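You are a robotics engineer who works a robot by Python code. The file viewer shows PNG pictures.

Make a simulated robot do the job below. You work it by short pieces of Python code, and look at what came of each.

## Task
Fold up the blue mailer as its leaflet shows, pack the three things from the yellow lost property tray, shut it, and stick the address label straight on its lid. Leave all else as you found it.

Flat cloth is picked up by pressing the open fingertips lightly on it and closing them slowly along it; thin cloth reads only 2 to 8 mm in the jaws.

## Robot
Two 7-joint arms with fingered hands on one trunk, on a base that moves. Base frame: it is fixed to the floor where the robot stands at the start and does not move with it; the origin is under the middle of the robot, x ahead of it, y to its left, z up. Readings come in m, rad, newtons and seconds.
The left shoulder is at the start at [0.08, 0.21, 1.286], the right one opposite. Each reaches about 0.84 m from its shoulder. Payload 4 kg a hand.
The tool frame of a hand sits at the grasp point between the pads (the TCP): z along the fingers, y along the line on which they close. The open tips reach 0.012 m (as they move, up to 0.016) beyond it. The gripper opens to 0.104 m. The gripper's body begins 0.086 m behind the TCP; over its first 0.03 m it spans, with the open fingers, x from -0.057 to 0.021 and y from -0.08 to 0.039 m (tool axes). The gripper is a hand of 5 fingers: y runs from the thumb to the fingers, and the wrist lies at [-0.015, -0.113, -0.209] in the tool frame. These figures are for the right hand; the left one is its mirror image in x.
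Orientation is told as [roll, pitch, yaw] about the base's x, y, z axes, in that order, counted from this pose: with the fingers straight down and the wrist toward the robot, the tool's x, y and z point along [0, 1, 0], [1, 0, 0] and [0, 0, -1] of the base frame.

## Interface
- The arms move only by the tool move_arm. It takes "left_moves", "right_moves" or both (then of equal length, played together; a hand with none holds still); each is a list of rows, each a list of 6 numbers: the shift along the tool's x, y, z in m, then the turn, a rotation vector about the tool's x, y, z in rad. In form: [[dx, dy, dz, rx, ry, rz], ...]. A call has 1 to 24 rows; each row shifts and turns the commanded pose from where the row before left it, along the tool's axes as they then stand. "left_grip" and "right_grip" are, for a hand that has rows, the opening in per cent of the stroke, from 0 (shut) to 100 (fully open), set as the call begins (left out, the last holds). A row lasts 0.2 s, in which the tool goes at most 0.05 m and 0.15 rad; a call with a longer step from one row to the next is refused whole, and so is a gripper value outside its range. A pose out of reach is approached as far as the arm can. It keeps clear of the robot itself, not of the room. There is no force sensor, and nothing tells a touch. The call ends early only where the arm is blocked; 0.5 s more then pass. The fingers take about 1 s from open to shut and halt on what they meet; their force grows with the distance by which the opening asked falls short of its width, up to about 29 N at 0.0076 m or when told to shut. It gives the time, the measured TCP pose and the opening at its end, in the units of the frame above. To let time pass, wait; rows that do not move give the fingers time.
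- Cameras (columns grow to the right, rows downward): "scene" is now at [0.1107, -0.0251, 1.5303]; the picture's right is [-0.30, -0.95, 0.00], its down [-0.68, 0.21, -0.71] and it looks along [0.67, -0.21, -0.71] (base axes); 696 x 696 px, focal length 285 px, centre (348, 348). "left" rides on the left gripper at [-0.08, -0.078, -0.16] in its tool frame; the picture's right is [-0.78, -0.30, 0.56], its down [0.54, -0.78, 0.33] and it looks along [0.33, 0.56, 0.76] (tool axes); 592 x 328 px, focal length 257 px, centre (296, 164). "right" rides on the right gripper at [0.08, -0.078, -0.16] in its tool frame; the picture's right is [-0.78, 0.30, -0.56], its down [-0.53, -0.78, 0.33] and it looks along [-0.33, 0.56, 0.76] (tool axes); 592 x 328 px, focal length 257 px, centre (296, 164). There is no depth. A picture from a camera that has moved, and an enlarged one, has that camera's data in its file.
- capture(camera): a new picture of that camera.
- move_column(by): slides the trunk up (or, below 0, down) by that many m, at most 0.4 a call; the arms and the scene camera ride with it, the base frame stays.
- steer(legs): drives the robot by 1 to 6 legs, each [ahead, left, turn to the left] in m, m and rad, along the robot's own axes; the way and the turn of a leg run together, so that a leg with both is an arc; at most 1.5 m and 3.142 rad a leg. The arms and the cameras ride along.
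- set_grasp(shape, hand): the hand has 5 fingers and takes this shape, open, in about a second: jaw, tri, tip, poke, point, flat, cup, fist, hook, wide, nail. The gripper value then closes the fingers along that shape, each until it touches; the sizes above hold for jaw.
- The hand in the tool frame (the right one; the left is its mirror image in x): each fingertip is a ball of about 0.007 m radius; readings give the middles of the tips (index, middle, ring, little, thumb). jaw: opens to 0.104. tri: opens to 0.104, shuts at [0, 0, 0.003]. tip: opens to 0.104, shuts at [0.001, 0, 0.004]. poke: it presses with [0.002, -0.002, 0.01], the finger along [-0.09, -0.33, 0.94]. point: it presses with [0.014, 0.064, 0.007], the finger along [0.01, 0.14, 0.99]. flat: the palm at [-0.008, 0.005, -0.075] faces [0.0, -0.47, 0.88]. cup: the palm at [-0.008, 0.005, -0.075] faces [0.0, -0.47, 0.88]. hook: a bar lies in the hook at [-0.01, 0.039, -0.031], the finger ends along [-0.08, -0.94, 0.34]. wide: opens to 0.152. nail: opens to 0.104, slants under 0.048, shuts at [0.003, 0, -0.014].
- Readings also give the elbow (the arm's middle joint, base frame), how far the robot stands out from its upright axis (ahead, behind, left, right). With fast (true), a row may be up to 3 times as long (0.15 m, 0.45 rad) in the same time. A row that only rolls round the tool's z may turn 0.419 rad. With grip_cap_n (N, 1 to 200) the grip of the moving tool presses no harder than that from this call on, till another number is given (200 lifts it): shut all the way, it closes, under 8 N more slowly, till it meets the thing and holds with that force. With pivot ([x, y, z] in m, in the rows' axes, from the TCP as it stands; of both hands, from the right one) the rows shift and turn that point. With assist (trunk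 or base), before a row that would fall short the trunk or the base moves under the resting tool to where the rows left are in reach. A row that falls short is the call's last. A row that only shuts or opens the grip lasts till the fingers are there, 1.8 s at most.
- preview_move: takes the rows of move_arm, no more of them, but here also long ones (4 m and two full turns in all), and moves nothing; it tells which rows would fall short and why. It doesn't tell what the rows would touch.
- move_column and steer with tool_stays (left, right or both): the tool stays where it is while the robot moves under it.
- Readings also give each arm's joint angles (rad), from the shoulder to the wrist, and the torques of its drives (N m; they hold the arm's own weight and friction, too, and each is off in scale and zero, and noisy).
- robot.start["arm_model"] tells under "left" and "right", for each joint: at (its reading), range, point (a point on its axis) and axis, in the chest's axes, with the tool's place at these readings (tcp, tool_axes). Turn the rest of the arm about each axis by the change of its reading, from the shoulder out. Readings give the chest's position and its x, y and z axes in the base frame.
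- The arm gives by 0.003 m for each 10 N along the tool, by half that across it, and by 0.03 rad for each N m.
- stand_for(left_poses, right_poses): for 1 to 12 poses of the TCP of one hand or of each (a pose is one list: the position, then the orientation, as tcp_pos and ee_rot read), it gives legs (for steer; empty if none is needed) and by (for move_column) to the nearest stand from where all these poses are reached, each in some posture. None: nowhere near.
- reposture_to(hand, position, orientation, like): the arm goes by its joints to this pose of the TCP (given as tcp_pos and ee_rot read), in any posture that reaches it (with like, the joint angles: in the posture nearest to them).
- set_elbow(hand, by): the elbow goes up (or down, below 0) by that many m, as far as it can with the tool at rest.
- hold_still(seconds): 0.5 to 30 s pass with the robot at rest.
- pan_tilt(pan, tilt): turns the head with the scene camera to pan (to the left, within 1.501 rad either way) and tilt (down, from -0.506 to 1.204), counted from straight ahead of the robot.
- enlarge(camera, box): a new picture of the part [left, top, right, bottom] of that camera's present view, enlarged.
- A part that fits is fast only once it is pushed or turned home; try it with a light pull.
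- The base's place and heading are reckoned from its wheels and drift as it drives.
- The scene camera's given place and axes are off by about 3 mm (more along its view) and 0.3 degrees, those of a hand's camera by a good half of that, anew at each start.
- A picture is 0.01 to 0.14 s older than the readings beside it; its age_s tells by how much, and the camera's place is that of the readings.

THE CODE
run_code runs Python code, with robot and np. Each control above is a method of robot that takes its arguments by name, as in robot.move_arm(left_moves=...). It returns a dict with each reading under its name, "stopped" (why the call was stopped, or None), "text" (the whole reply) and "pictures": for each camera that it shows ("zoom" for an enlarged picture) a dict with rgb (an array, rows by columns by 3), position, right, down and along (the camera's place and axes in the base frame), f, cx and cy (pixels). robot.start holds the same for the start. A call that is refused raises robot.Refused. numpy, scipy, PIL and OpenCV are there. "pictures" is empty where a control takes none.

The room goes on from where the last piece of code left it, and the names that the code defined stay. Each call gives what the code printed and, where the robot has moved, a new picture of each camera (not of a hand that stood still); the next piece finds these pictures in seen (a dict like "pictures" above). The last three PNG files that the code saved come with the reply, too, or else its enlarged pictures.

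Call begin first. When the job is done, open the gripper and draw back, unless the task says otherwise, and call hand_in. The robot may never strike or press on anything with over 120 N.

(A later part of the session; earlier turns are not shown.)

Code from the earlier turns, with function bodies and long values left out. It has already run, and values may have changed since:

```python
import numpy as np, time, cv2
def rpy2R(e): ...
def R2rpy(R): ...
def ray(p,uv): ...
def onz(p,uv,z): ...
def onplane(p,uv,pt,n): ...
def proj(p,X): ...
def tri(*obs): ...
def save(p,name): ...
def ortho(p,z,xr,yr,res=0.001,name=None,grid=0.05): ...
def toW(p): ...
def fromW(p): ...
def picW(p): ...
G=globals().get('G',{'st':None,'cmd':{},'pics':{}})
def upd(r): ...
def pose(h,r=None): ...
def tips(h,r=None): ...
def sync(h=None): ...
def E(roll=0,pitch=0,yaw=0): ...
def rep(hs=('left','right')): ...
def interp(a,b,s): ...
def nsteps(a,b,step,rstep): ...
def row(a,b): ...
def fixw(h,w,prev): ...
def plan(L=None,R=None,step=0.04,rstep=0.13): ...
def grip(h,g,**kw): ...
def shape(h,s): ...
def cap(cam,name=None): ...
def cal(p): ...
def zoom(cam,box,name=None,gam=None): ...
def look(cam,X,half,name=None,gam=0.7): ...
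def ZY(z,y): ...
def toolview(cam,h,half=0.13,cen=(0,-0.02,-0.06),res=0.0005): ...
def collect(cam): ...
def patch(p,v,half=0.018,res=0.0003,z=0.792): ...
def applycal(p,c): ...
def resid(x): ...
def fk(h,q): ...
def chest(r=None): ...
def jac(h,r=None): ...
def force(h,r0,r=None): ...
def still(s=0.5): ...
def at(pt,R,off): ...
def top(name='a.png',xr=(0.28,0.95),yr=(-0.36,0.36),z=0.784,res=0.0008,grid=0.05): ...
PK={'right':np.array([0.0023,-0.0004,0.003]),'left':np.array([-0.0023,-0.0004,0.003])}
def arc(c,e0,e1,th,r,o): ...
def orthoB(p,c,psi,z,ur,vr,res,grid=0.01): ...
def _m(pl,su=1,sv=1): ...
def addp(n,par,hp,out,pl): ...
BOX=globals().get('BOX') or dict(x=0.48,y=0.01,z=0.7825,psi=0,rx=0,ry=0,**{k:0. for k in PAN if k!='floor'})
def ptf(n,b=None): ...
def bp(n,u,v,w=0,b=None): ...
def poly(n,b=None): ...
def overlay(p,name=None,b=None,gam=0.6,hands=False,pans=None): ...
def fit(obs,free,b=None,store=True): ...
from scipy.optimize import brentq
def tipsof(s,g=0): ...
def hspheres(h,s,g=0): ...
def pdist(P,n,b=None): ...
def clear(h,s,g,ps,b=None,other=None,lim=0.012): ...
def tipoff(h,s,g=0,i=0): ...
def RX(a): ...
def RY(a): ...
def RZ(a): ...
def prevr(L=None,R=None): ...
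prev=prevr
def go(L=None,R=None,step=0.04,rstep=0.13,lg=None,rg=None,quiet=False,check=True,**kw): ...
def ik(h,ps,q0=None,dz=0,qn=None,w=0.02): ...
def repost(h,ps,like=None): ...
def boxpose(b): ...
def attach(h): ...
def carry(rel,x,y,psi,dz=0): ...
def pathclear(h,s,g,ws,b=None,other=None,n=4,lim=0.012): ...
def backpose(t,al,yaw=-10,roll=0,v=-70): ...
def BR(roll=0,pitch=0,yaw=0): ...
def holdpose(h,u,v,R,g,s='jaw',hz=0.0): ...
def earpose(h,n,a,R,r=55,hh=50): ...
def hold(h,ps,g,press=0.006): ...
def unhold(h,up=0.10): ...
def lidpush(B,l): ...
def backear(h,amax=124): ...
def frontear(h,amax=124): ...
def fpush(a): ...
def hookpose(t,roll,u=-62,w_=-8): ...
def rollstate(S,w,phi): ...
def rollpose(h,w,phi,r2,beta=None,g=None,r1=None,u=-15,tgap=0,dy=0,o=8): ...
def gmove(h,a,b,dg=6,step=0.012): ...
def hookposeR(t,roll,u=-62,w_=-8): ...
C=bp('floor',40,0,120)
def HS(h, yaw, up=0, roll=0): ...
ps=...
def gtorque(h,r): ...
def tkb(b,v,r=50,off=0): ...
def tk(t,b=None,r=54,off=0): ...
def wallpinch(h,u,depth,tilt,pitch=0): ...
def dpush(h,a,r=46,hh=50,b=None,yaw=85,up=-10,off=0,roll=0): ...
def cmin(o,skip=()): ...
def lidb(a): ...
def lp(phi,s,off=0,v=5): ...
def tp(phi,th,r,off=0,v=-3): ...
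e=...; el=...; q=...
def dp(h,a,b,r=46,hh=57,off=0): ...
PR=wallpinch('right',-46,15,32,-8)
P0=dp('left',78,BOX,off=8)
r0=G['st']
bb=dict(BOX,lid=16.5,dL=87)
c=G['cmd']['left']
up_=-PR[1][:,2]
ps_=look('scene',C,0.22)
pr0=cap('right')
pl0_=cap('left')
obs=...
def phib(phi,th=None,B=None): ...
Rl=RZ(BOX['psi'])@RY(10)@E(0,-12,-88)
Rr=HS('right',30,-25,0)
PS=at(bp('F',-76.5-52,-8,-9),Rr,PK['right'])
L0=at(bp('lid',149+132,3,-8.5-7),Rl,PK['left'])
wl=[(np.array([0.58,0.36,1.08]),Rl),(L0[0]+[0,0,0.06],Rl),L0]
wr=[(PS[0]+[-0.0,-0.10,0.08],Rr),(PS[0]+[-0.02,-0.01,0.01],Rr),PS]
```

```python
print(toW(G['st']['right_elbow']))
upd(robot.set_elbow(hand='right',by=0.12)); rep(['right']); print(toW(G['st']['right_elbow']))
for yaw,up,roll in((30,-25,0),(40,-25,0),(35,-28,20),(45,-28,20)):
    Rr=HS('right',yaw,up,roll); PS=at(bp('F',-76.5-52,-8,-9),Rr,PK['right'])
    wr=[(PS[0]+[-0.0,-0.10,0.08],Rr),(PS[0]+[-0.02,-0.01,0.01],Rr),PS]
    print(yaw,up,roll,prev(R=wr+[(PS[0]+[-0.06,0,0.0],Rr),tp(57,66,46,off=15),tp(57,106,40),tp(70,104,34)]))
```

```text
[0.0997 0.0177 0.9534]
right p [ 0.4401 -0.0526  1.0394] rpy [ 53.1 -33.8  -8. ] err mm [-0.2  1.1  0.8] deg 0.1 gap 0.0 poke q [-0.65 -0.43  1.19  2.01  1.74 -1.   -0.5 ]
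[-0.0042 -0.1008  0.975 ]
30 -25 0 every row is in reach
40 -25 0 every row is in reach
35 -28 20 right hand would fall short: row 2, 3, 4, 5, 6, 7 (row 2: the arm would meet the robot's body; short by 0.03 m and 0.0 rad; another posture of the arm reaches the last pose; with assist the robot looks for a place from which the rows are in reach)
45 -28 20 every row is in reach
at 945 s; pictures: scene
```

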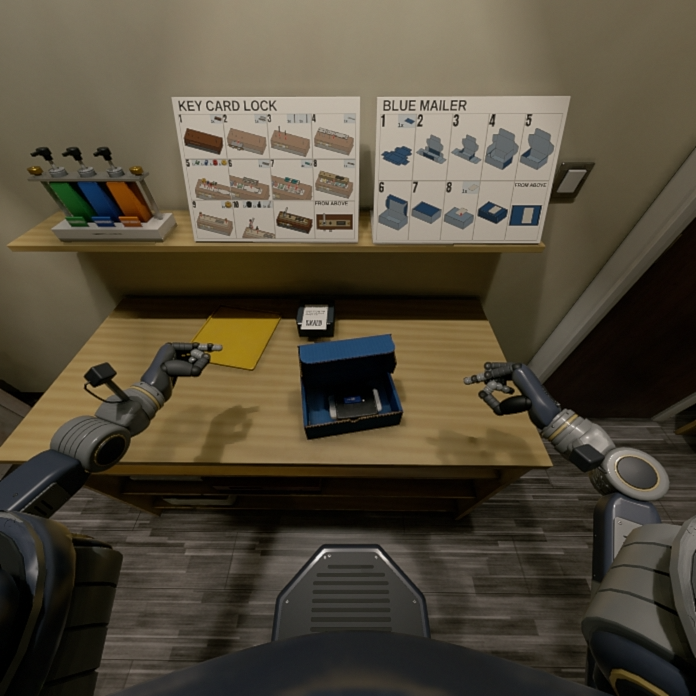

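```python
Rr=HS('right',33,-25,0); PS=at(bp('F',-76.5-52,-8,-9),Rr,PK['right'])
wr=[(PS[0]+[-0.0,-0.10,0.08],Rr),(PS[0]+[-0.02,-0.01,0.01],Rr),PS]
go(L=wl[:2],R=wr[:2]); sync(); go(L=wl[2:],R=wr[2:],step=0.012)
print(prev(R=[(PS[0]+[-0.06,0,0.0],Rr),tp(57,66,46,off=15),tp(57,106,40),tp(70,104,34)]), toW(G['st']['right_elbow']))
r0=G['st']
go(L=[lp(12,132,v=0),lp(20,131,v=0),lp(26,127,v=0),lp(32,120,v=0)],step=0.005)
print(force('left',r0).round(1),force('right',r0).round(1))
bb=phib(31)
ps_=look('scene',C,0.2); overlay(ps_,'a.png',bb); pr0=cap('right'); overlay(pr0,'b.png',bb,gam=0.45)
```

```text
left p [0.6029 0.1863 1.0511] rpy [-10.4 -11.2 -77.1] err mm [-3.7 -1.6  1.4] deg 0.4 gap 0.0 poke q [ 0.41  1.72 -1.92  1.01 -0.4   0.99  2.04]
right p [0.4281 0.1415 0.8453] rpy [ 65.   0. -48.] err mm [-0.8  2.3  1.5] deg 0.1 gap 0.0 poke q [-1.07 -0.4   0.07  1.7   1.83  0.9  -0.2 ]
left p [0.6088 0.189  0.988 ] rpy [ -9.9 -11.5 -77.2] err mm [ 2.2  1.1 -1.7] deg 0.4 gap 0.0 poke q [ 0.39  1.59 -1.95  0.95 -0.43  0.94  1.94]
right p [0.4499 0.1464 0.8341] rpy [ 65.1  -0.1 -48.5] err mm [ 0.9 -2.7  0.3] deg 0.5 gap 0.0 poke q [-1.05 -0.33  0.11  1.63  1.83  0.85 -0.21]
every row is in reach [ 0.0491 -0.1358  0.968 ]
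left p [0.56   0.1803 0.9632] rpy [ -9.9 -11.5 -77.2] err mm [ 0.8  3.  -0.6] deg 0.4 gap 0.0 poke q [ 0.47  1.58 -1.99  1.19 -0.46  0.77  1.98]
[-1.  -2.4 -4.2] [1.9 0.5 0.1]
at 956 s; pictures: scene, right, left, a.png, b.png
```

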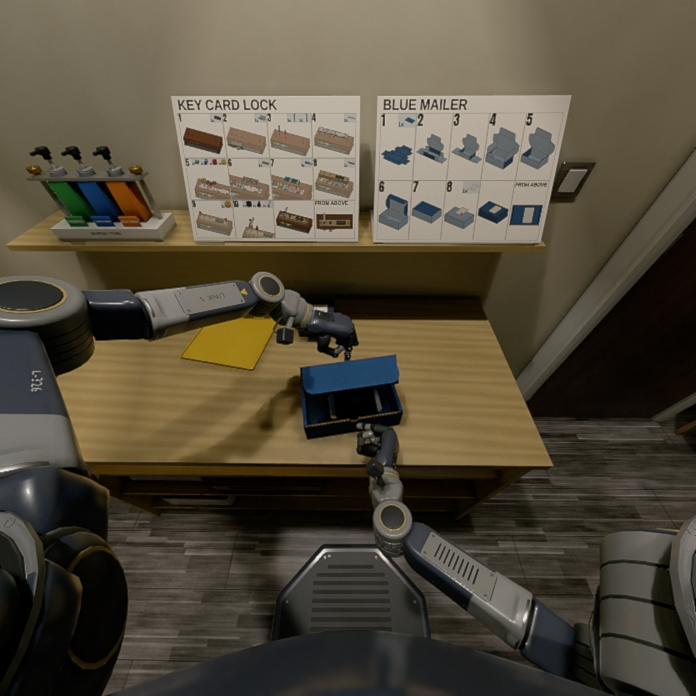

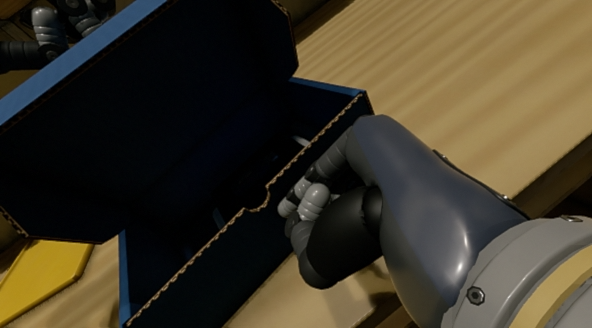

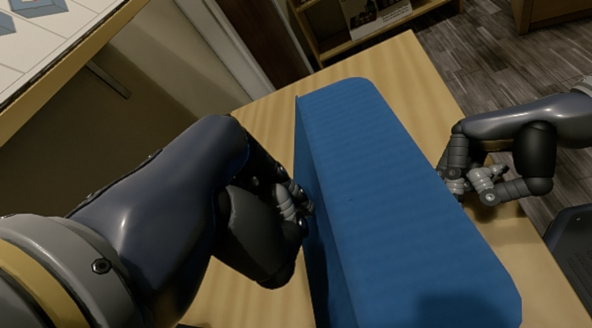

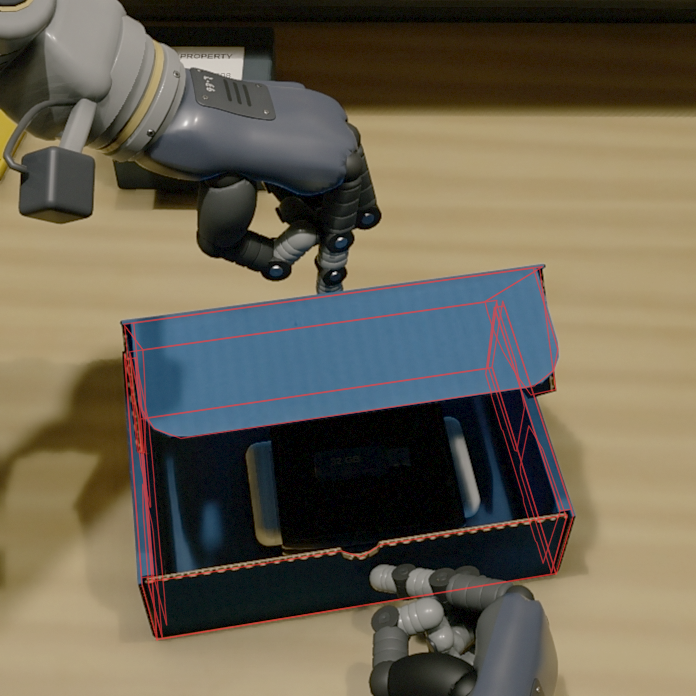

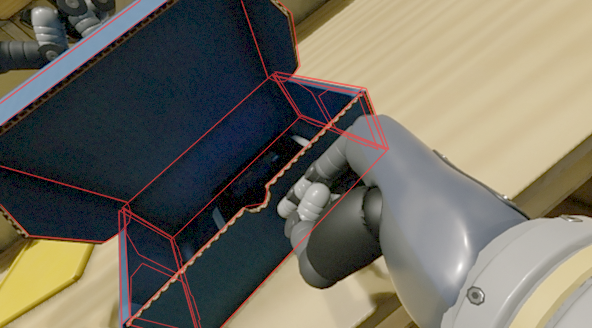

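```python
go(L=[lp(38,108,v=0),lp(45,92,v=0)],step=0.005); print(force('left',r0).round(1),force('right',r0).round(1))
f=force('right',r0)
if f[0]<4:
    go(L=[lp(51,78,v=0),lp(57,66,v=0)],step=0.005); print(force('left',r0).round(1),force('right',r0).round(1))
bb=phib(56)
ps_=look('scene',C,0.2); overlay(ps_,'a.png',bb); pr0=cap('right'); overlay(pr0,'b.png',bb,gam=0.45); pl0_=cap('left'); overlay(pl0_,'c.png',bb,gam=0.5)
```

```text
left p [0.5591 0.1771 0.9295] rpy [-10.2 -11.5 -77.1] err mm [2.5 0.2 0.9] deg 0.1 gap 0.0 poke q [ 0.45  1.5  -2.01  1.15 -0.48  0.74  1.92]
[-1.4 -1.3 -5.2] [ 0.5 -0.2  0.7]
left p [0.5671 0.1789 0.9021] rpy [-10.1 -11.5 -77.1] err mm [2.3 0.7 1.5] deg 0.2 gap 0.0 poke q [ 0.42  1.42 -2.01  1.06 -0.48  0.76  1.86]
[-1.7 -1.8 -4.6] [1.3 0.4 0.6]
at 960 s; pictures: scene, left, a.png, b.png, c.png
```

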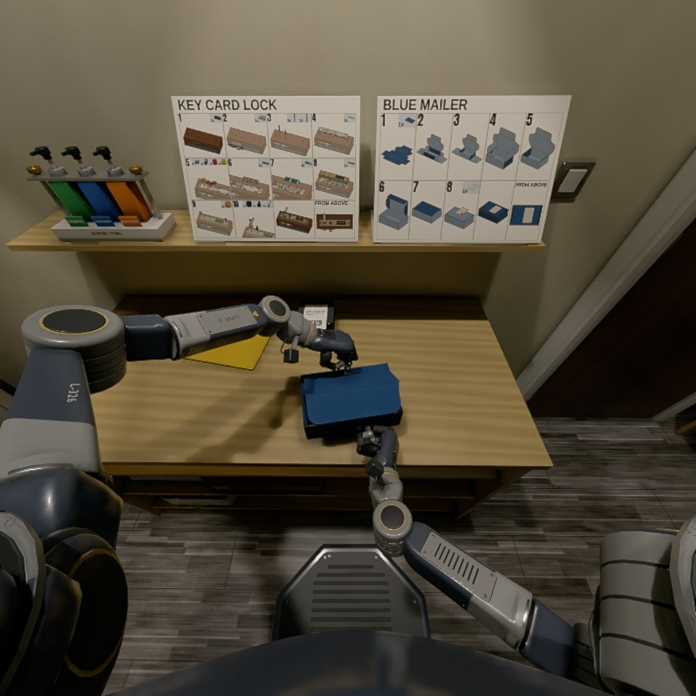

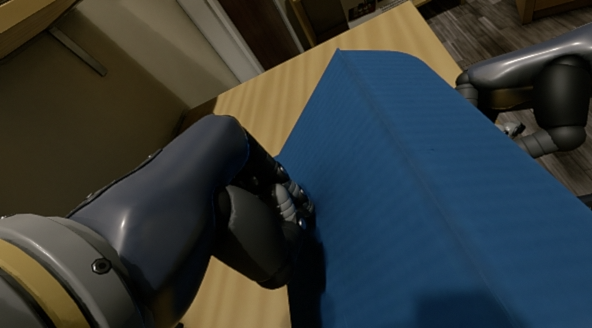

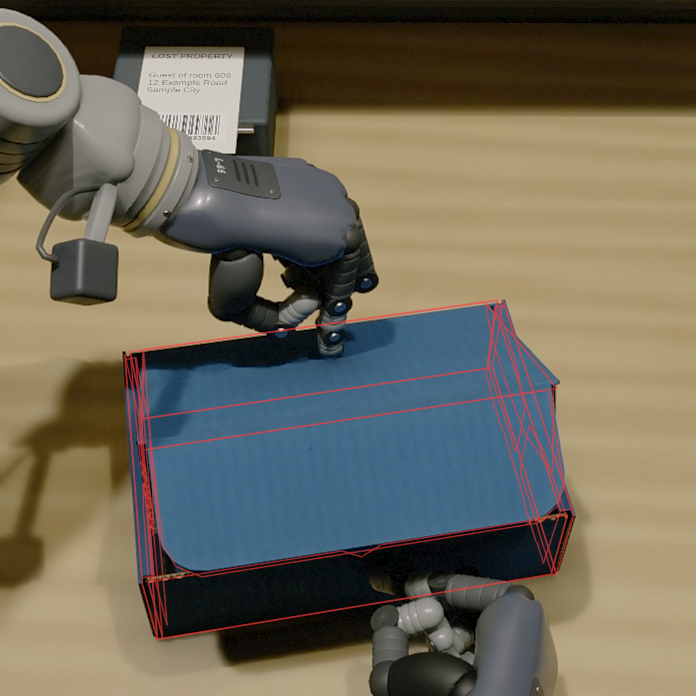

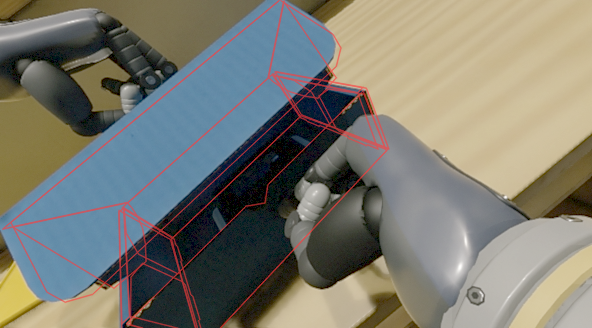

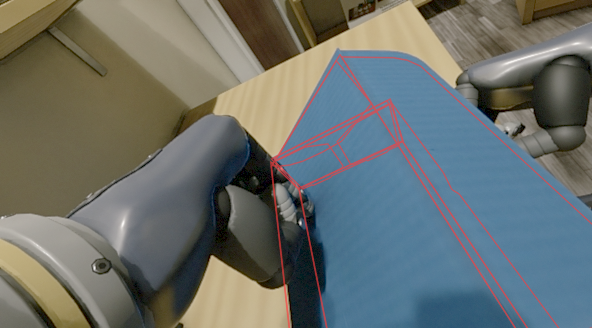

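```python
ux=RZ(BOX['psi'])@[1,0,0]
Rr=HS('right',30,-28,0)
T0=tp(55,66.5,46,off=8)
ws=[(PS[0]-0.055*ux+[0,0,0.005],PS[1]),(T0[0]-0.04*ux+[0,0,0.0],Rr),T0]
pathclear('right','poke',0,[G['cmd']['right']]+ws,phib(55),other=('left','poke',0,G['cmd']['left']),lim=0.009)
arcw=[tp(55,67,45),tp(55,78,44),tp(55,88,43),tp(55,98,42),tp(55,108,41)]
print(prev(R=ws+arcw))
go(R=ws,step=0.02); r1=G['st']
go(R=arcw,step=0.005); print(force('left',r1).round(1),force('right',r1).round(1),G['st']['right_fingertips'][0])
bb=phib(55,105)
ps_=look('scene',C,0.2); overlay(ps_,'a.png',bb); pr0=cap('right'); overlay(pr0,'b.png',bb,gam=0.45); pl0_=cap('left'); overlay(pl0_,'c.png',bb,gam=0.5)
```

```text
seg 2 1.0 {'tuck': 'f0tip 9'}
every row is in reach
right p [0.4415 0.152  0.9284] rpy [ 62.    0.  -51.2] err mm [-0.2 -1.2 -1.7] deg 0.2 gap 0.0 poke q [-1.   -0.29  0.02  1.96  2.07  1.09 -0.64]
right p [0.4684 0.1548 0.9025] rpy [ 62.2   0.1 -51.2] err mm [-0.8 -2.8 -0.9] deg 0.2 gap 0.0 poke q [-0.97 -0.24  0.08  1.83  2.08  0.98 -0.62]
[ 0.5 -0.8  0.4] [ 8.5  1.8 -2.7] [0.0018, 0.0001, 0.0016]
at 965 s; pictures: scene, right, a.png, b.png, c.png
```

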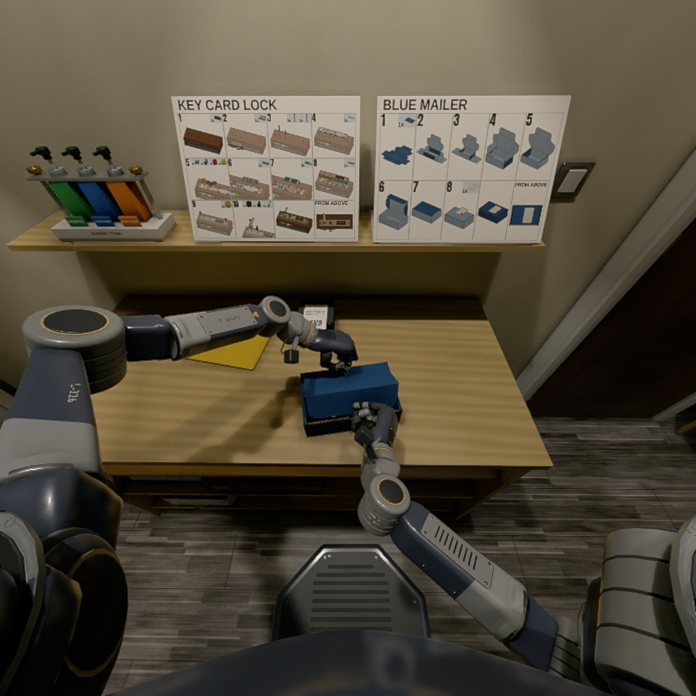

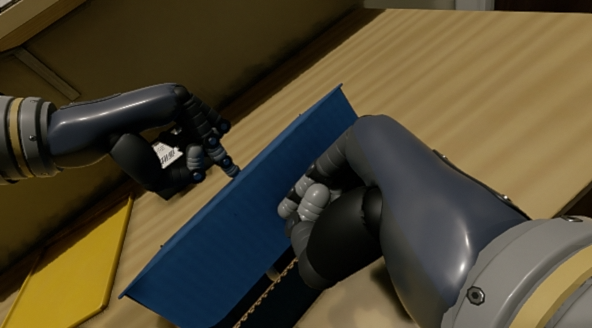

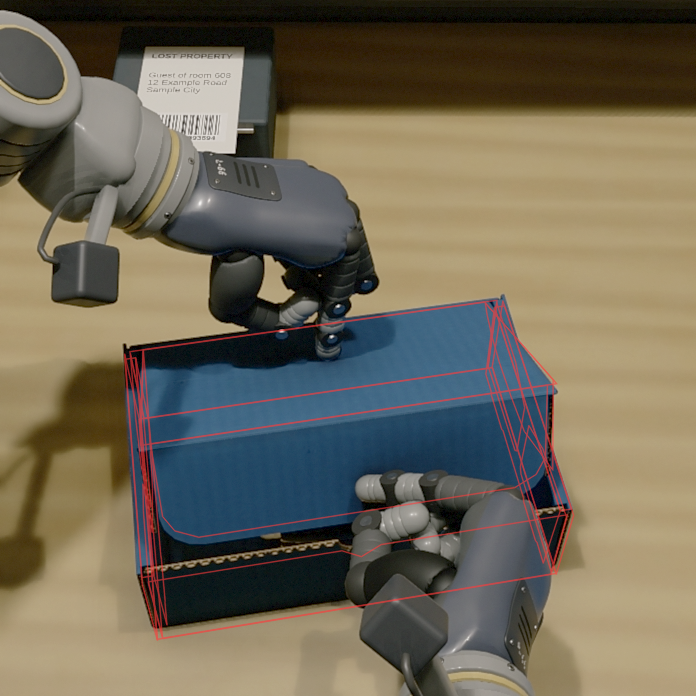

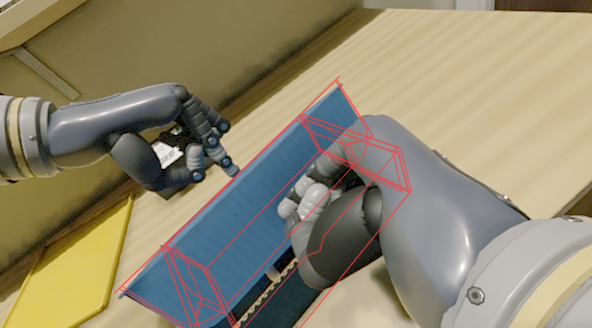

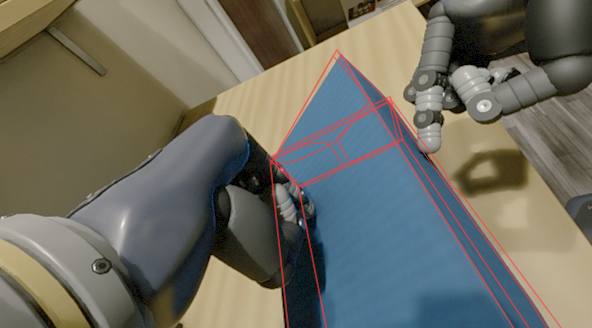

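```python
obs=[(ps_,'SL',-77,194,(137,569)),(ps_,'SR',-77,-194,(570,508)),(ps_,'floor',-77,120.5,(152,627)),(ps_,'lid',298.5,109,(139,450)),(ps_,'lid',298.5,-109,(557,391)),(ps_,'tuck',365,87,(185,543)),(ps_,'F',-149.5,117.3,(146,571)),(ps_,'F',-149.5,-117.3,(564,510)),(ps_,'SL',77,194,(124,346)),(ps_,'SR',77,-194,(504,296)),
(pr0,'lid',298.5,-109,(341,86)),(pr0,'lid',298.5,109,(121,295)),(pl0_,'lid',298.5,-109,(340,53))]
b5=fit(obs,['x','y','psi','lid','tuck','F'],b=bb,store=False)
overlay(ps_,'a.png',b5); overlay(pr0,'b.png',b5,gam=0.45); overlay(pl0_,'c.png',b5,gam=0.5)
def inbox(X,b): R_,t_=ptf('floor',b); return ((np.array(X)-t_)@R_*1000).round(1)
print('phi',b5['B']+b5['lid']-90,'tip',inbox(bp('tuck',365,0,0,b5),b5),'Ftop',inbox(bp('F',-149.5,0,0,b5),b5))
for h,n in(('left','lid'),('right','tuck')):
    R_,t_=ptf(n,b5); print(h,((tips(h)[0]-t_)@R_*1000).round(1))
for d in(4,8,12): 
    b=dict(b5,lid=b5['lid']+d); print(d,inbox(bp('tuck',365,0,0,b),b))
```

```text
{'x': 0.5393, 'y': 0.1746, 'psi': 7.9, 'lid': 59.9, 'tuck': 99.5, 'F': 90.1} res mm [1.7 1.9 0.9 1.5 2.4 5.8 1.4 1.1 1.3 1.1 1.3 0.8 3. ]
phi 57.92194381672874 tip [-73.1   0.   90.4] Ftop [-76.4   0.   73. ]
left [215.8   0.3  -6.8]
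right [336.1  -8.8  -9.7]
4 [-74.    0.   79.8]
8 [-74.2   0.   69.1]
12 [-73.6   0.   58.4]
at 965 s; pictures: a.png, b.png, c.png
```

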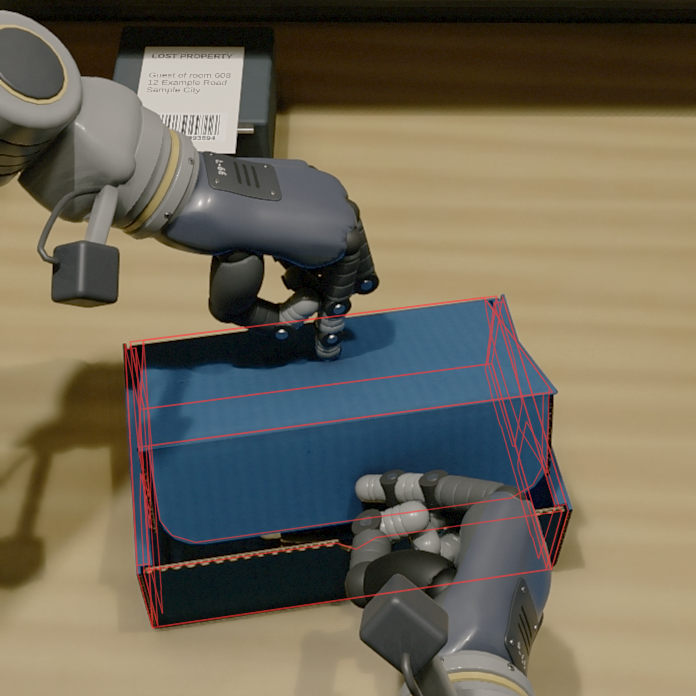

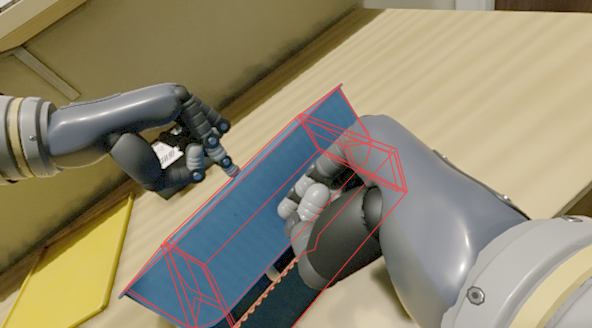

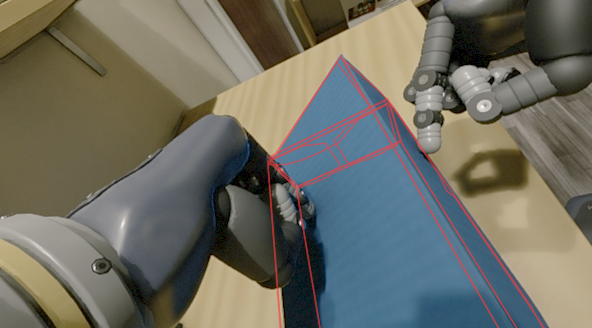

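```python
BOX.update(b5)
cur=G['cmd']['right'][0]; act=tips('right')[0]; offR=at(act,Rr,PK['right'])[0]-cur; print('finger offset',offR*1000)
def tpo(phi,th,r): P=tp(phi,th,r,v=-7); return (P[0]-offR-0.001*ux,P[1])
go(R=[tpo(58,100,46),tpo(58,104,46),tpo(58,107.5,46)],step=0.003); print(force('left',r1).round(1),force('right',r1).round(1))
bb=dict(BOX,tuck=106)
ps_=look('scene',C,0.2); overlay(ps_,'a.png',bb); pr0=cap('right'); overlay(pr0,'b.png',bb,gam=0.45); pl0_=cap('left'); overlay(pl0_,'c.png',bb,gam=0.5)
```

```text
finger offset [-1.6269 -4.0714 -0.6377]
right p [0.472  0.1565 0.8919] rpy [ 62.    0.1 -51.3] err mm [ 0.6 -3.2  0.1] deg 0.3 gap 0.0 poke q [-0.96 -0.23  0.08  1.79  2.05  0.96 -0.58]
[ 1.4 -0.1  0.8] [ 6.8  2.9 -1.9]
at 967 s; pictures: scene, right, a.png, b.png, c.png
```

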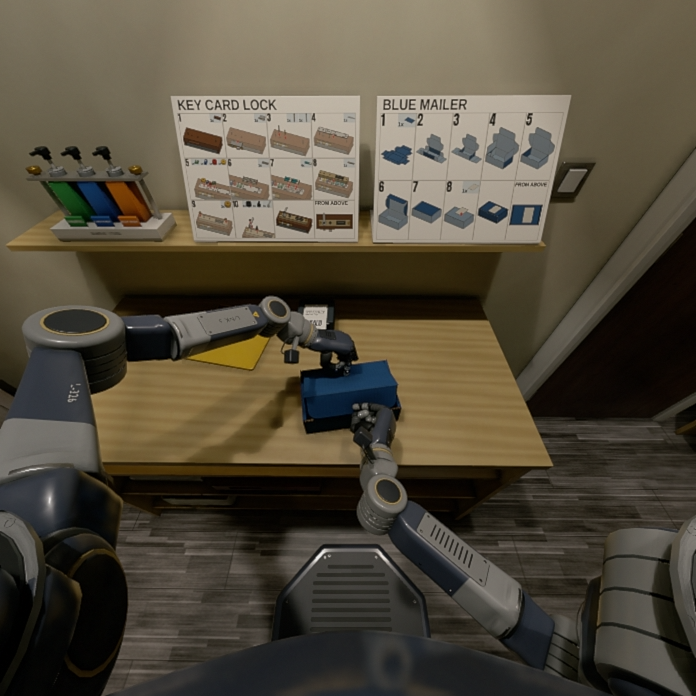

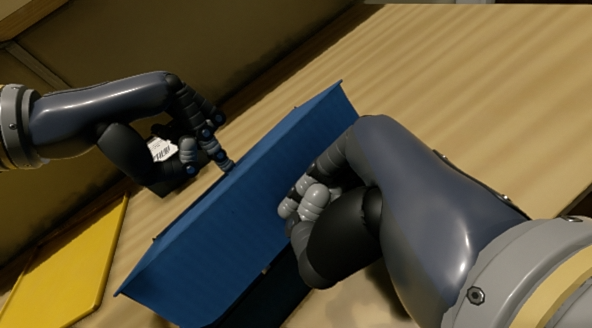

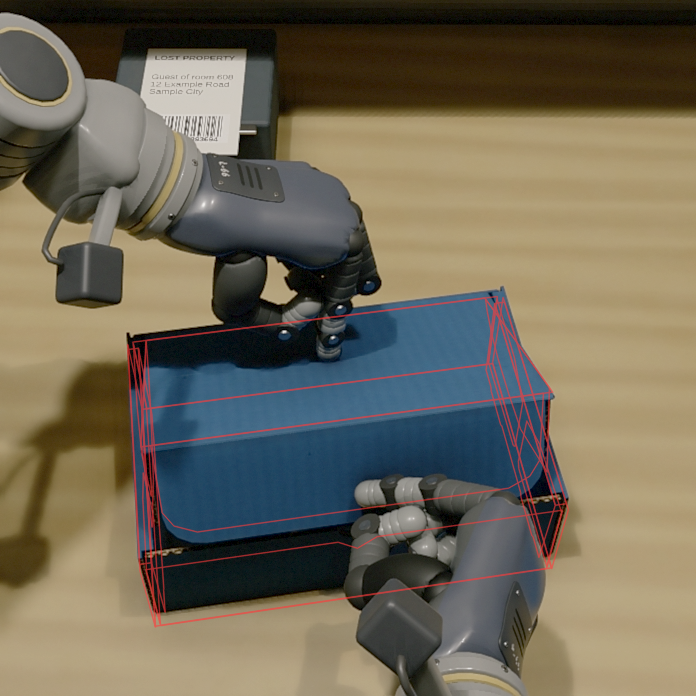

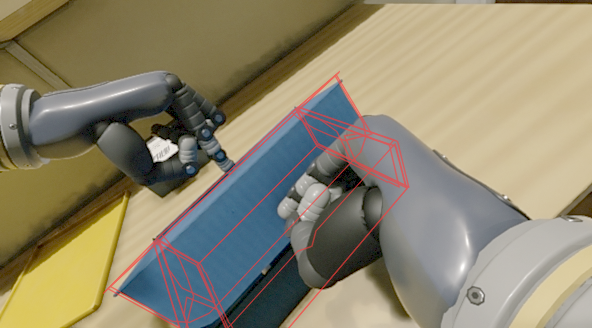

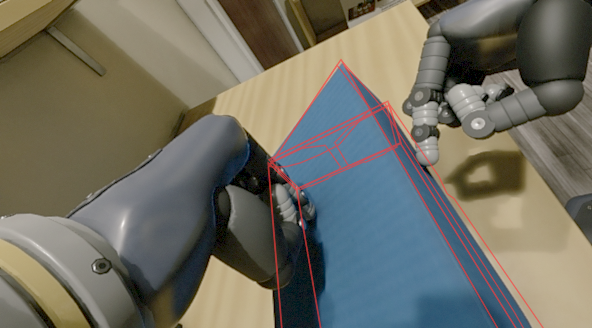

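```python
obs=[(ps_,'SL',-77,194,(139,553)),(ps_,'SR',-77,-194,(568,494)),(ps_,'floor',-77,120.5,(154,613)),(ps_,'lid',298.5,109,(142,451)),(ps_,'lid',298.5,-109,(553,396)),(ps_,'tuck',365,87,(187,544)),(ps_,'F',-149.5,117.3,(147,555)),(ps_,'F',-149.5,-117.3,(562,496)),(ps_,'SL',77,194,(127,334)),(ps_,'SR',77,-194,(502,288)),
(pr0,'lid',298.5,-109,(341,82)),(pr0,'lid',298.5,109,(115,293)),(pl0_,'lid',298.5,-109,(341,61))]
b5=fit(obs,['x','y','psi','lid','tuck'],b=BOX)
phi=BOX['B']+BOX['lid']-90
print('phi',phi,'tip',inbox(bp('tuck',365,0,0),BOX))
cl=G['cmd']['left']
go(L=[cl[0]+[0.002,0,0.004]],quiet=True)
go(R=[tp(phi-3,92,45),tp(phi-3,80,45),tp(phi-3,66,45),tp(phi-3,66,45,off=15)],step=0.006,quiet=True)
c=G['cmd']['right']; go(R=[c[0]+[-0.01,-0.06,0.04],(np.array([0.46,0.02,1.03]),BR(0,-30,25))])
shape('right','tri'); grip('right',55)
bb=phib(phi-3,66.5)
ps_=look('scene',C,0.2); overlay(ps_,'a.png',bb); pr0=cap('right'); overlay(pr0,'b.png',bb,gam=0.45); pl0_=cap('left'); overlay(pl0_,'c.png',bb,gam=0.5)
print(G['st']['right_fingertips'])
```

```text
{'x': 0.5471, 'y': 0.1752, 'psi': 7.6, 'lid': 63.3, 'tuck': 94.9} res mm [2.1 3.3 0.4 1.5 1.7 6.5 1.  2.4 1.1 0.5 2.  0.8 6.3]
phi 61.34341442887353 tip [-79.   -0.   83.3]
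Traceback (most recent call last):
  File "code173", line 9, in <module>
    c=G['cmd']['right']; go(R=[c[0]+[-0.01,-0.06,0.04],(np.array([0.46,0.02,1.03]),BR(0,-30,25))])
                         ~~^^^^^^^^^^^^^^^^^^^^^^^^^^^^^^^^^^^^^^^^^^^^^^^^^^^^^^^^^^^^^^^^^^^^^^^
RuntimeError: PREVIEW: right hand would fall short: row 3 (row 3: joint 2, 5 at its end (1 is at the shoulder); short by 0.028 m and 0.401 rad; another posture of the arm reaches the last pose; with assist the robot looks for a place from which the rows are in reach)
at 970 s; pictures: scene, right, left
```

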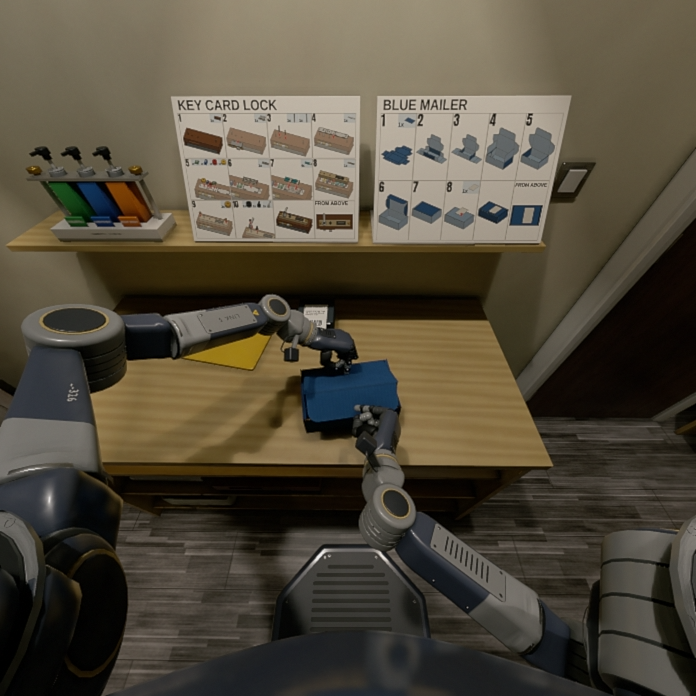

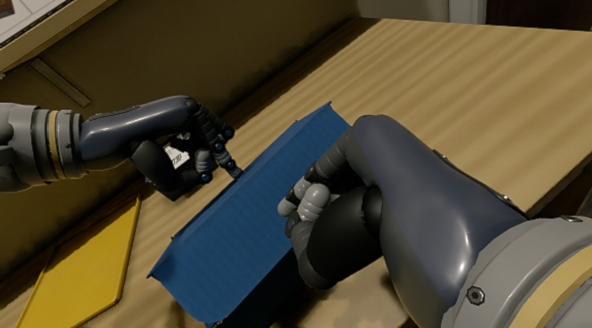

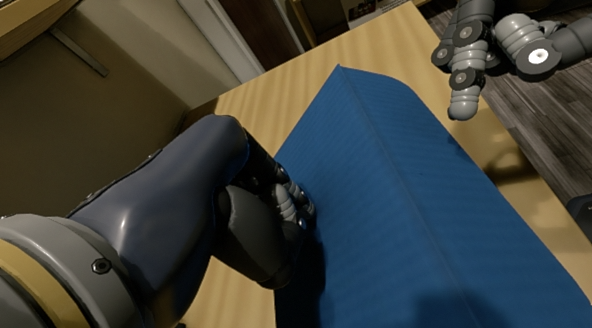

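```python
c=G['cmd']['right']
go(R=[c[0]+[-0.01,-0.06,0.04],np.array([0.50,-0.12,1.04])])
ps=(np.array([0.50,-0.13,1.03]),BR(0,-25,20))
q,e,el,wr_=ik('right',ps,qn=[0.3,0.7,-0.5,1.8,0.5,-1.2,0.0]); print(q.round(2),e,el,wr_)
try: repost('right',ps,like=q)
except robot.Refused as ex: print('REF',ex); print(prev(R=[ps]))
print(toW(G['st']['right_elbow']))
```

```text
Traceback (most recent call last):
  File "code174", line 2, in <module>
    go(R=[c[0]+[-0.01,-0.06,0.04],np.array([0.50,-0.12,1.04])])
    ~~^^^^^^^^^^^^^^^^^^^^^^^^^^^^^^^^^^^^^^^^^^^^^^^^^^^^^^^^^
RuntimeError: PREVIEW: right hand would fall short: row 2 (row 2: joint 2, 5 at its end (1 is at the shoulder); short by 0.047 m and 0.0 rad; another posture of the arm reaches the last pose; with assist the robot looks for a place from which the rows are in reach)
at 970 s; pictures: scene
```

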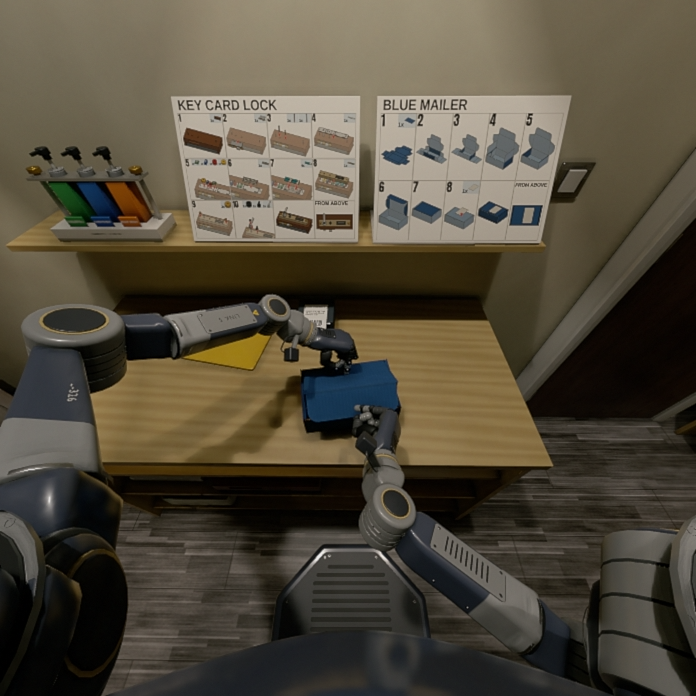

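```python
rep(['right'])
c=G['cmd']['right']
opts={'a':[(np.array([0.44,0.05,0.92]),HS('right',33,-25,0)),(np.array([0.44,-0.05,1.04]),HS('right',50,-30,40))],
'b':[(np.array([0.44,0.05,0.93]),HS('right',30,-15,20)),(np.array([0.48,-0.10,1.0]),HS('right',25,-15,50)),(np.array([0.50,-0.12,1.03]),BR(0,-45,20))],
'c':[(np.array([0.44,0.05,0.95]),HS('right',15,-20,0)),(np.array([0.50,-0.10,1.02]),HS('right',5,-10,10))],
'd':[(np.array([0.44,0.05,0.95]),HS('right',20,-20,45)),(np.array([0.48,0.0,1.02]),BR(0,-45,10)),(np.array([0.48,0.0,1.03]),BR(0,-20,10))]}
for k,w in opts.items(): print(k,prev(R=w))
```

```text
right p [0.4473 0.1549 0.9261] rpy [ 62.1   0.2 -51.3] err mm [ 0.2 -1.7 -0.7] deg 0.3 gap 0.0 poke q [-1.03 -0.28  0.06  1.94  2.08  1.08 -0.64]
a every row is in reach
b every row is in reach
c every row is in reach
d every row is in reach
at 970 s; pictures: scene
```

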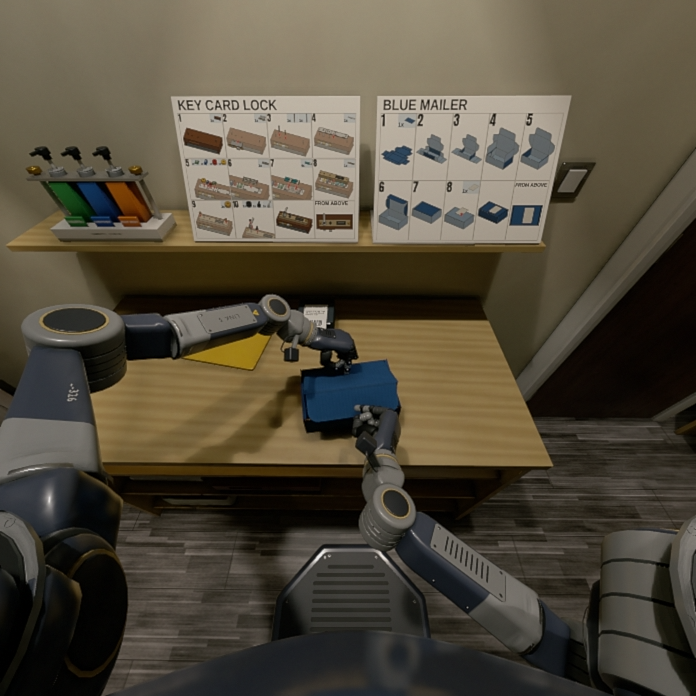

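```python
bb=phib(58,66.5)
w=[c[0]+[-0.015,-0.02,0.005]]+opts['d']; w[0]=(w[0],c[1])
pathclear('right','poke',0,[c]+w,bb,other=('left','poke',0,G['cmd']['left']),lim=0.01)
go(R=w); print(toW(G['st']['right_elbow']))
shape('right','tri'); grip('right',55); sync('right')
ps_=look('scene',C,0.2); overlay(ps_,'a.png',bb); pr0=cap('right'); overlay(pr0,'b.png',bb,gam=0.45); pl0_=cap('left'); overlay(pl0_,'c.png',bb,gam=0.5)
print(G['st']['right_fingertips'])
```

```text
right p [ 0.4808 -0.0031  1.0272] rpy [ -0.2 -20.   17. ] err mm [ 0.8 -3.1 -2.8] deg 0.6 gap 0.0 poke q [-0.31  0.16  0.49  2.28  0.35 -1.51 -0.36]
[ 0.1365 -0.0181  0.9488]
[[0.0085, 0.036, 0.0034], [-0.0095, 0.0341, 0.0029], [-0.0248, -0.0071, -0.055], [-0.0369, -0.008, -0.0615], [0.0, -0.0346, 0.0028]]
at 977 s; pictures: scene, right, a.png, b.png, c.png
```

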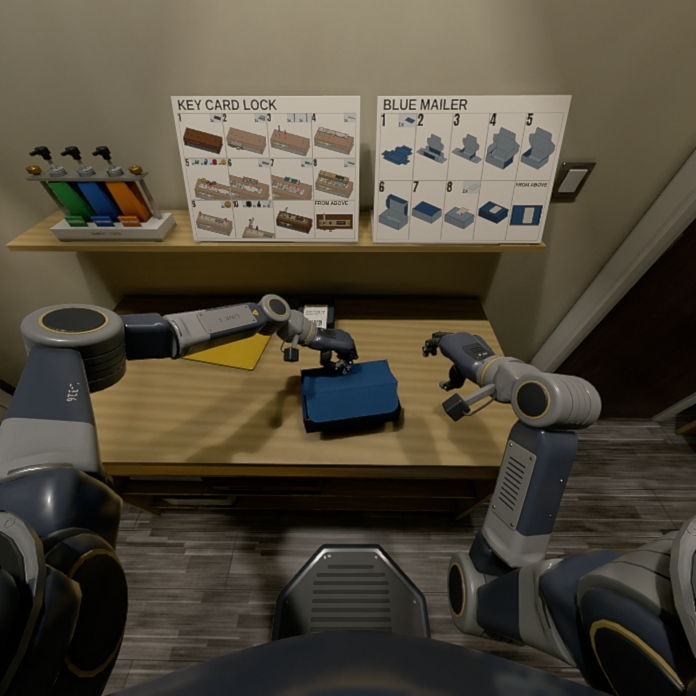

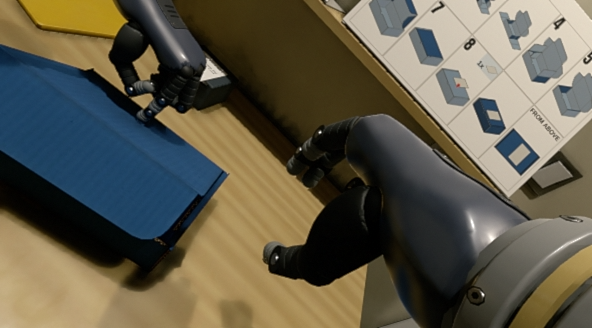

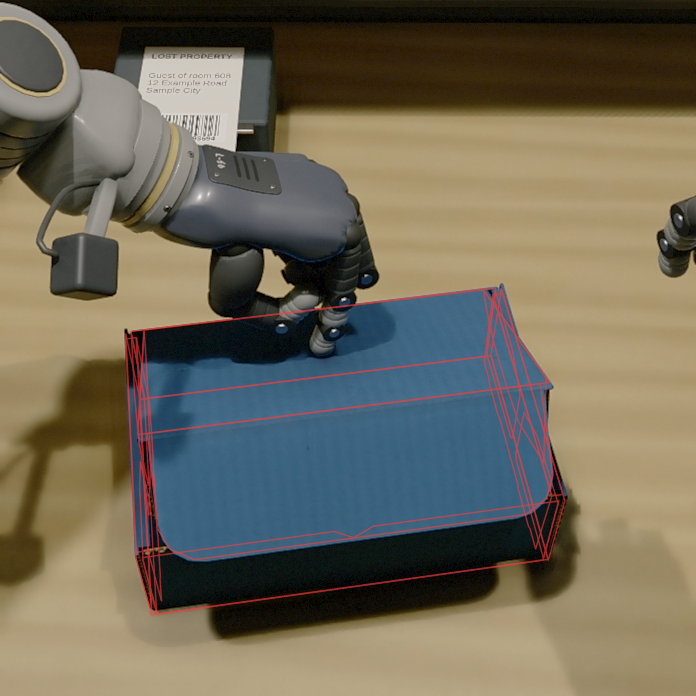

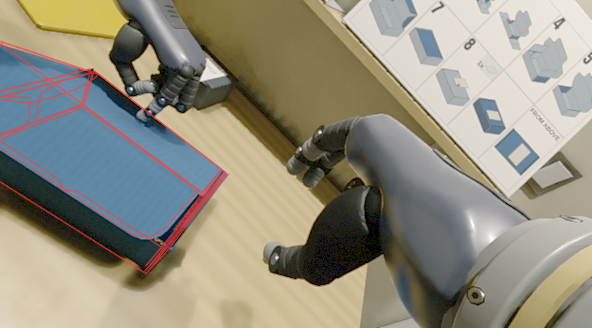

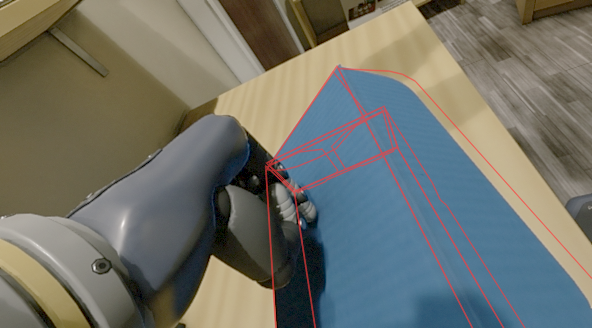

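```python
BOX.update(phib(58.5,71))
def rh(phi,th,r=44,v=-38,D=0.0697,off=0):
    b=phib(phi,th); T=bp('tuck',298.5+r,v,-8.5-off,b)
    s=brentq(lambda s:np.linalg.norm(bp('lid',149+s,v,-8.5,b)-T)-D,40,149); Fp=bp('lid',149+s,v,-8.5,b)
    y=(Fp-T)/D; z=np.array([0,0,-1.]); z=z-y*(z@y); R=ZY(z,y)
    return ((T+Fp)/2-0.003*R[:,2],R),s
for phi,th,r in((58.5,71,42),(58.5,85,43),(58.5,106,44),(64,106,44),(69,104,40)):
    P,s=rh(phi,th,r); q,e,el,wr_=ik('right',P,qn=G['st']['right_joint angles'])
    print(phi,th,round(s),np.degrees(R2rpy(P[1])).round(),clear('right','tri',55,P,phib(phi,th),('left','poke',0,G['cmd']['left']),lim=0.025),q.round(2),round(e,4))
Pa,_=rh(58.5,71,42,off=1)
print(prev(R=[(Pa[0]+[0,-0.03,0.05],Pa[1]),Pa,rh(58.5,88,43)[0],rh(58.5,106)[0],rh(69,104,40)[0]]))
for tilt,pitch,yaw,v in((10,-12,-88,-15),(5,-30,-88,-15),(0,-30,-100,-15),(8,-25,-80,-15)):
    Rs=RZ(BOX['psi'])@RY(tilt)@E(0,pitch,yaw); Pb=at(bp('B',76.5+55,v,-9),Rs,PK['left'])
    print(tilt,pitch,yaw,clear('left','poke',0,Pb,phib(58.5,106),('right','tri',55,rh(58.5,71,42)[0]),lim=0.025),ik('left',Pb)[1],ik('left',Pb,dz=-0.06)[1],prev(L=[(Pb[0]+[0.005,0,0.06],Rs),Pb]))
```

```text
58.5 71 118 [ 0. -9.  8.] {'lid': 'f0tip 0', 'tuck': 'thtip 0', 'other': 'f0 6'} [-0.66  0.16  0.18  1.91 -0.27 -1.3   0.3 ] 0.0
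58.5 85 114 [  0. -15.   8.] {'lid': 'f0tip 0', 'tuck': 'thtip 0', 'other': 'f0 6'} [-0.66  0.08  0.16  1.91 -0.32 -1.13  0.36] 0.0
58.5 106 100 [  0. -18.   8.] {'lid': 'f0tip 0', 'tuck': 'thtip 1', 'other': 'f0 -1'} [-0.66  0.06  0.16  1.87 -0.35 -1.02  0.4 ] 0.0
64 106 100 [  0. -24.   8.] {'F': 'thtip 15', 'lid': 'f1tip 0', 'tuck': 'thtip 1', 'other': 'f0 5'} [-0.66 -0.04  0.12  1.86 -0.46 -0.85  0.53] 0.0
69 104 99 [ -0. -24.   8.] {'F': 'thtip 6', 'lid': 'f0tip 0', 'tuck': 'thtip 1', 'other': 'f0 8'} [-0.66 -0.07  0.11  1.84 -0.49 -0.81  0.57] 0.0
every row is in reach
10 -12 -88 {'B': 'th 1', 'lid': 'th 1'} 7.307677140442207e-05 3.404525022280098e-05 every row is in reach
5 -30 -88 {'B': 'th -8', 'lid': 'th -8'} 4.9788206153955735e-05 2.5275922128267324e-05 every row is in reach
0 -30 -100 {'B': 'th -4', 'lid': 'th -4'} 0.01260905341670095 6.247898607661524e-05 left hand would fall short: row 2 (row 2: joint 4 at its end (1 is at the shoulder); short by 0.041 m and 0.0 rad; the last pose is in reach with the trunk moved by -0.05 m; with assist the robot looks for a place from which the rows are in reach)
8 -25 -80 {'B': 'th -5', 'lid': 'th -7'} 2.5017744804369537e-05 1.860011229592645e-05 every row is in reach
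at 977 s; pictures: scene
```

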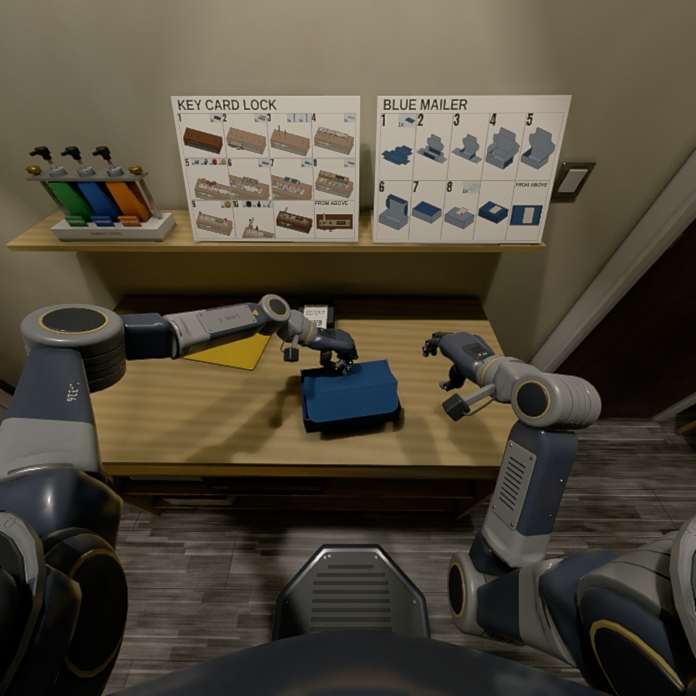

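```python
Pa,_=rh(59,71,42,off=1)
go(R=[(Pa[0]+[0,-0.03,0.05],Pa[1]),(Pa[0]+[0,0,0.02],Pa[1])],quiet=True); sync('right'); go(R=[Pa],step=0.008)
Rs=RZ(BOX['psi'])@RY(12)@E(0,-8,-88); Pb=at(bp('B',76.5+57,-18,-9),Rs,PK['left'])
print(clear('left','poke',0,Pb,phib(58.5,106),lim=0.025))
cl=G['cmd']['left']
go(L=[cl[0]+[0.012,0,0.015]],step=0.008,quiet=True); sync('left')
go(L=[(Pb[0]+0.012*ux+[0,0,0.06],Rs),(Pb[0]+0.008*ux,Rs)],step=0.02,quiet=True); go(L=[Pb],step=0.006)
bb=phib(59,71)
ps_=look('scene',C,0.2); overlay(ps_,'a.png',bb); pr0=cap('right'); overlay(pr0,'b.png',bb,gam=0.45); pl0_=cap('left'); overlay(pl0_,'c.png',bb,gam=0.5)
```

```text
right p [0.4995 0.1298 0.9209] rpy [ 0.1 -9.1  7.7] err mm [ 0.4 -0.7  0. ] deg 0.3 gap 0.0547 tri q [-0.67  0.15  0.18  1.92 -0.27 -1.3   0.3 ]
{'B': 'f0tip 1', 'lid': 'f0tip 3'}
Traceback (most recent call last):
  File "code178", line 7, in <module>
    go(L=[(Pb[0]+0.012*ux+[0,0,0.06],Rs),(Pb[0]+0.008*ux,Rs)],step=0.02,quiet=True); go(L=[Pb],step=0.006)
    ~~^^^^^^^^^^^^^^^^^^^^^^^^^^^^^^^^^^^^^^^^^^^^^^^^^^^^^^^^^^^^^^^^^^^^^^^^^^^^^
RuntimeError: PREVIEW: left hand would fall short: row 2 (row 2: joint 4 at its end (1 is at the shoulder); short by 0.02 m and 0.0 rad; the last pose is in reach with the trunk moved by -0.05 m; with assist the robot looks for a place from which the rows are in reach)
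at 981 s; pictures: scene, right, left
```

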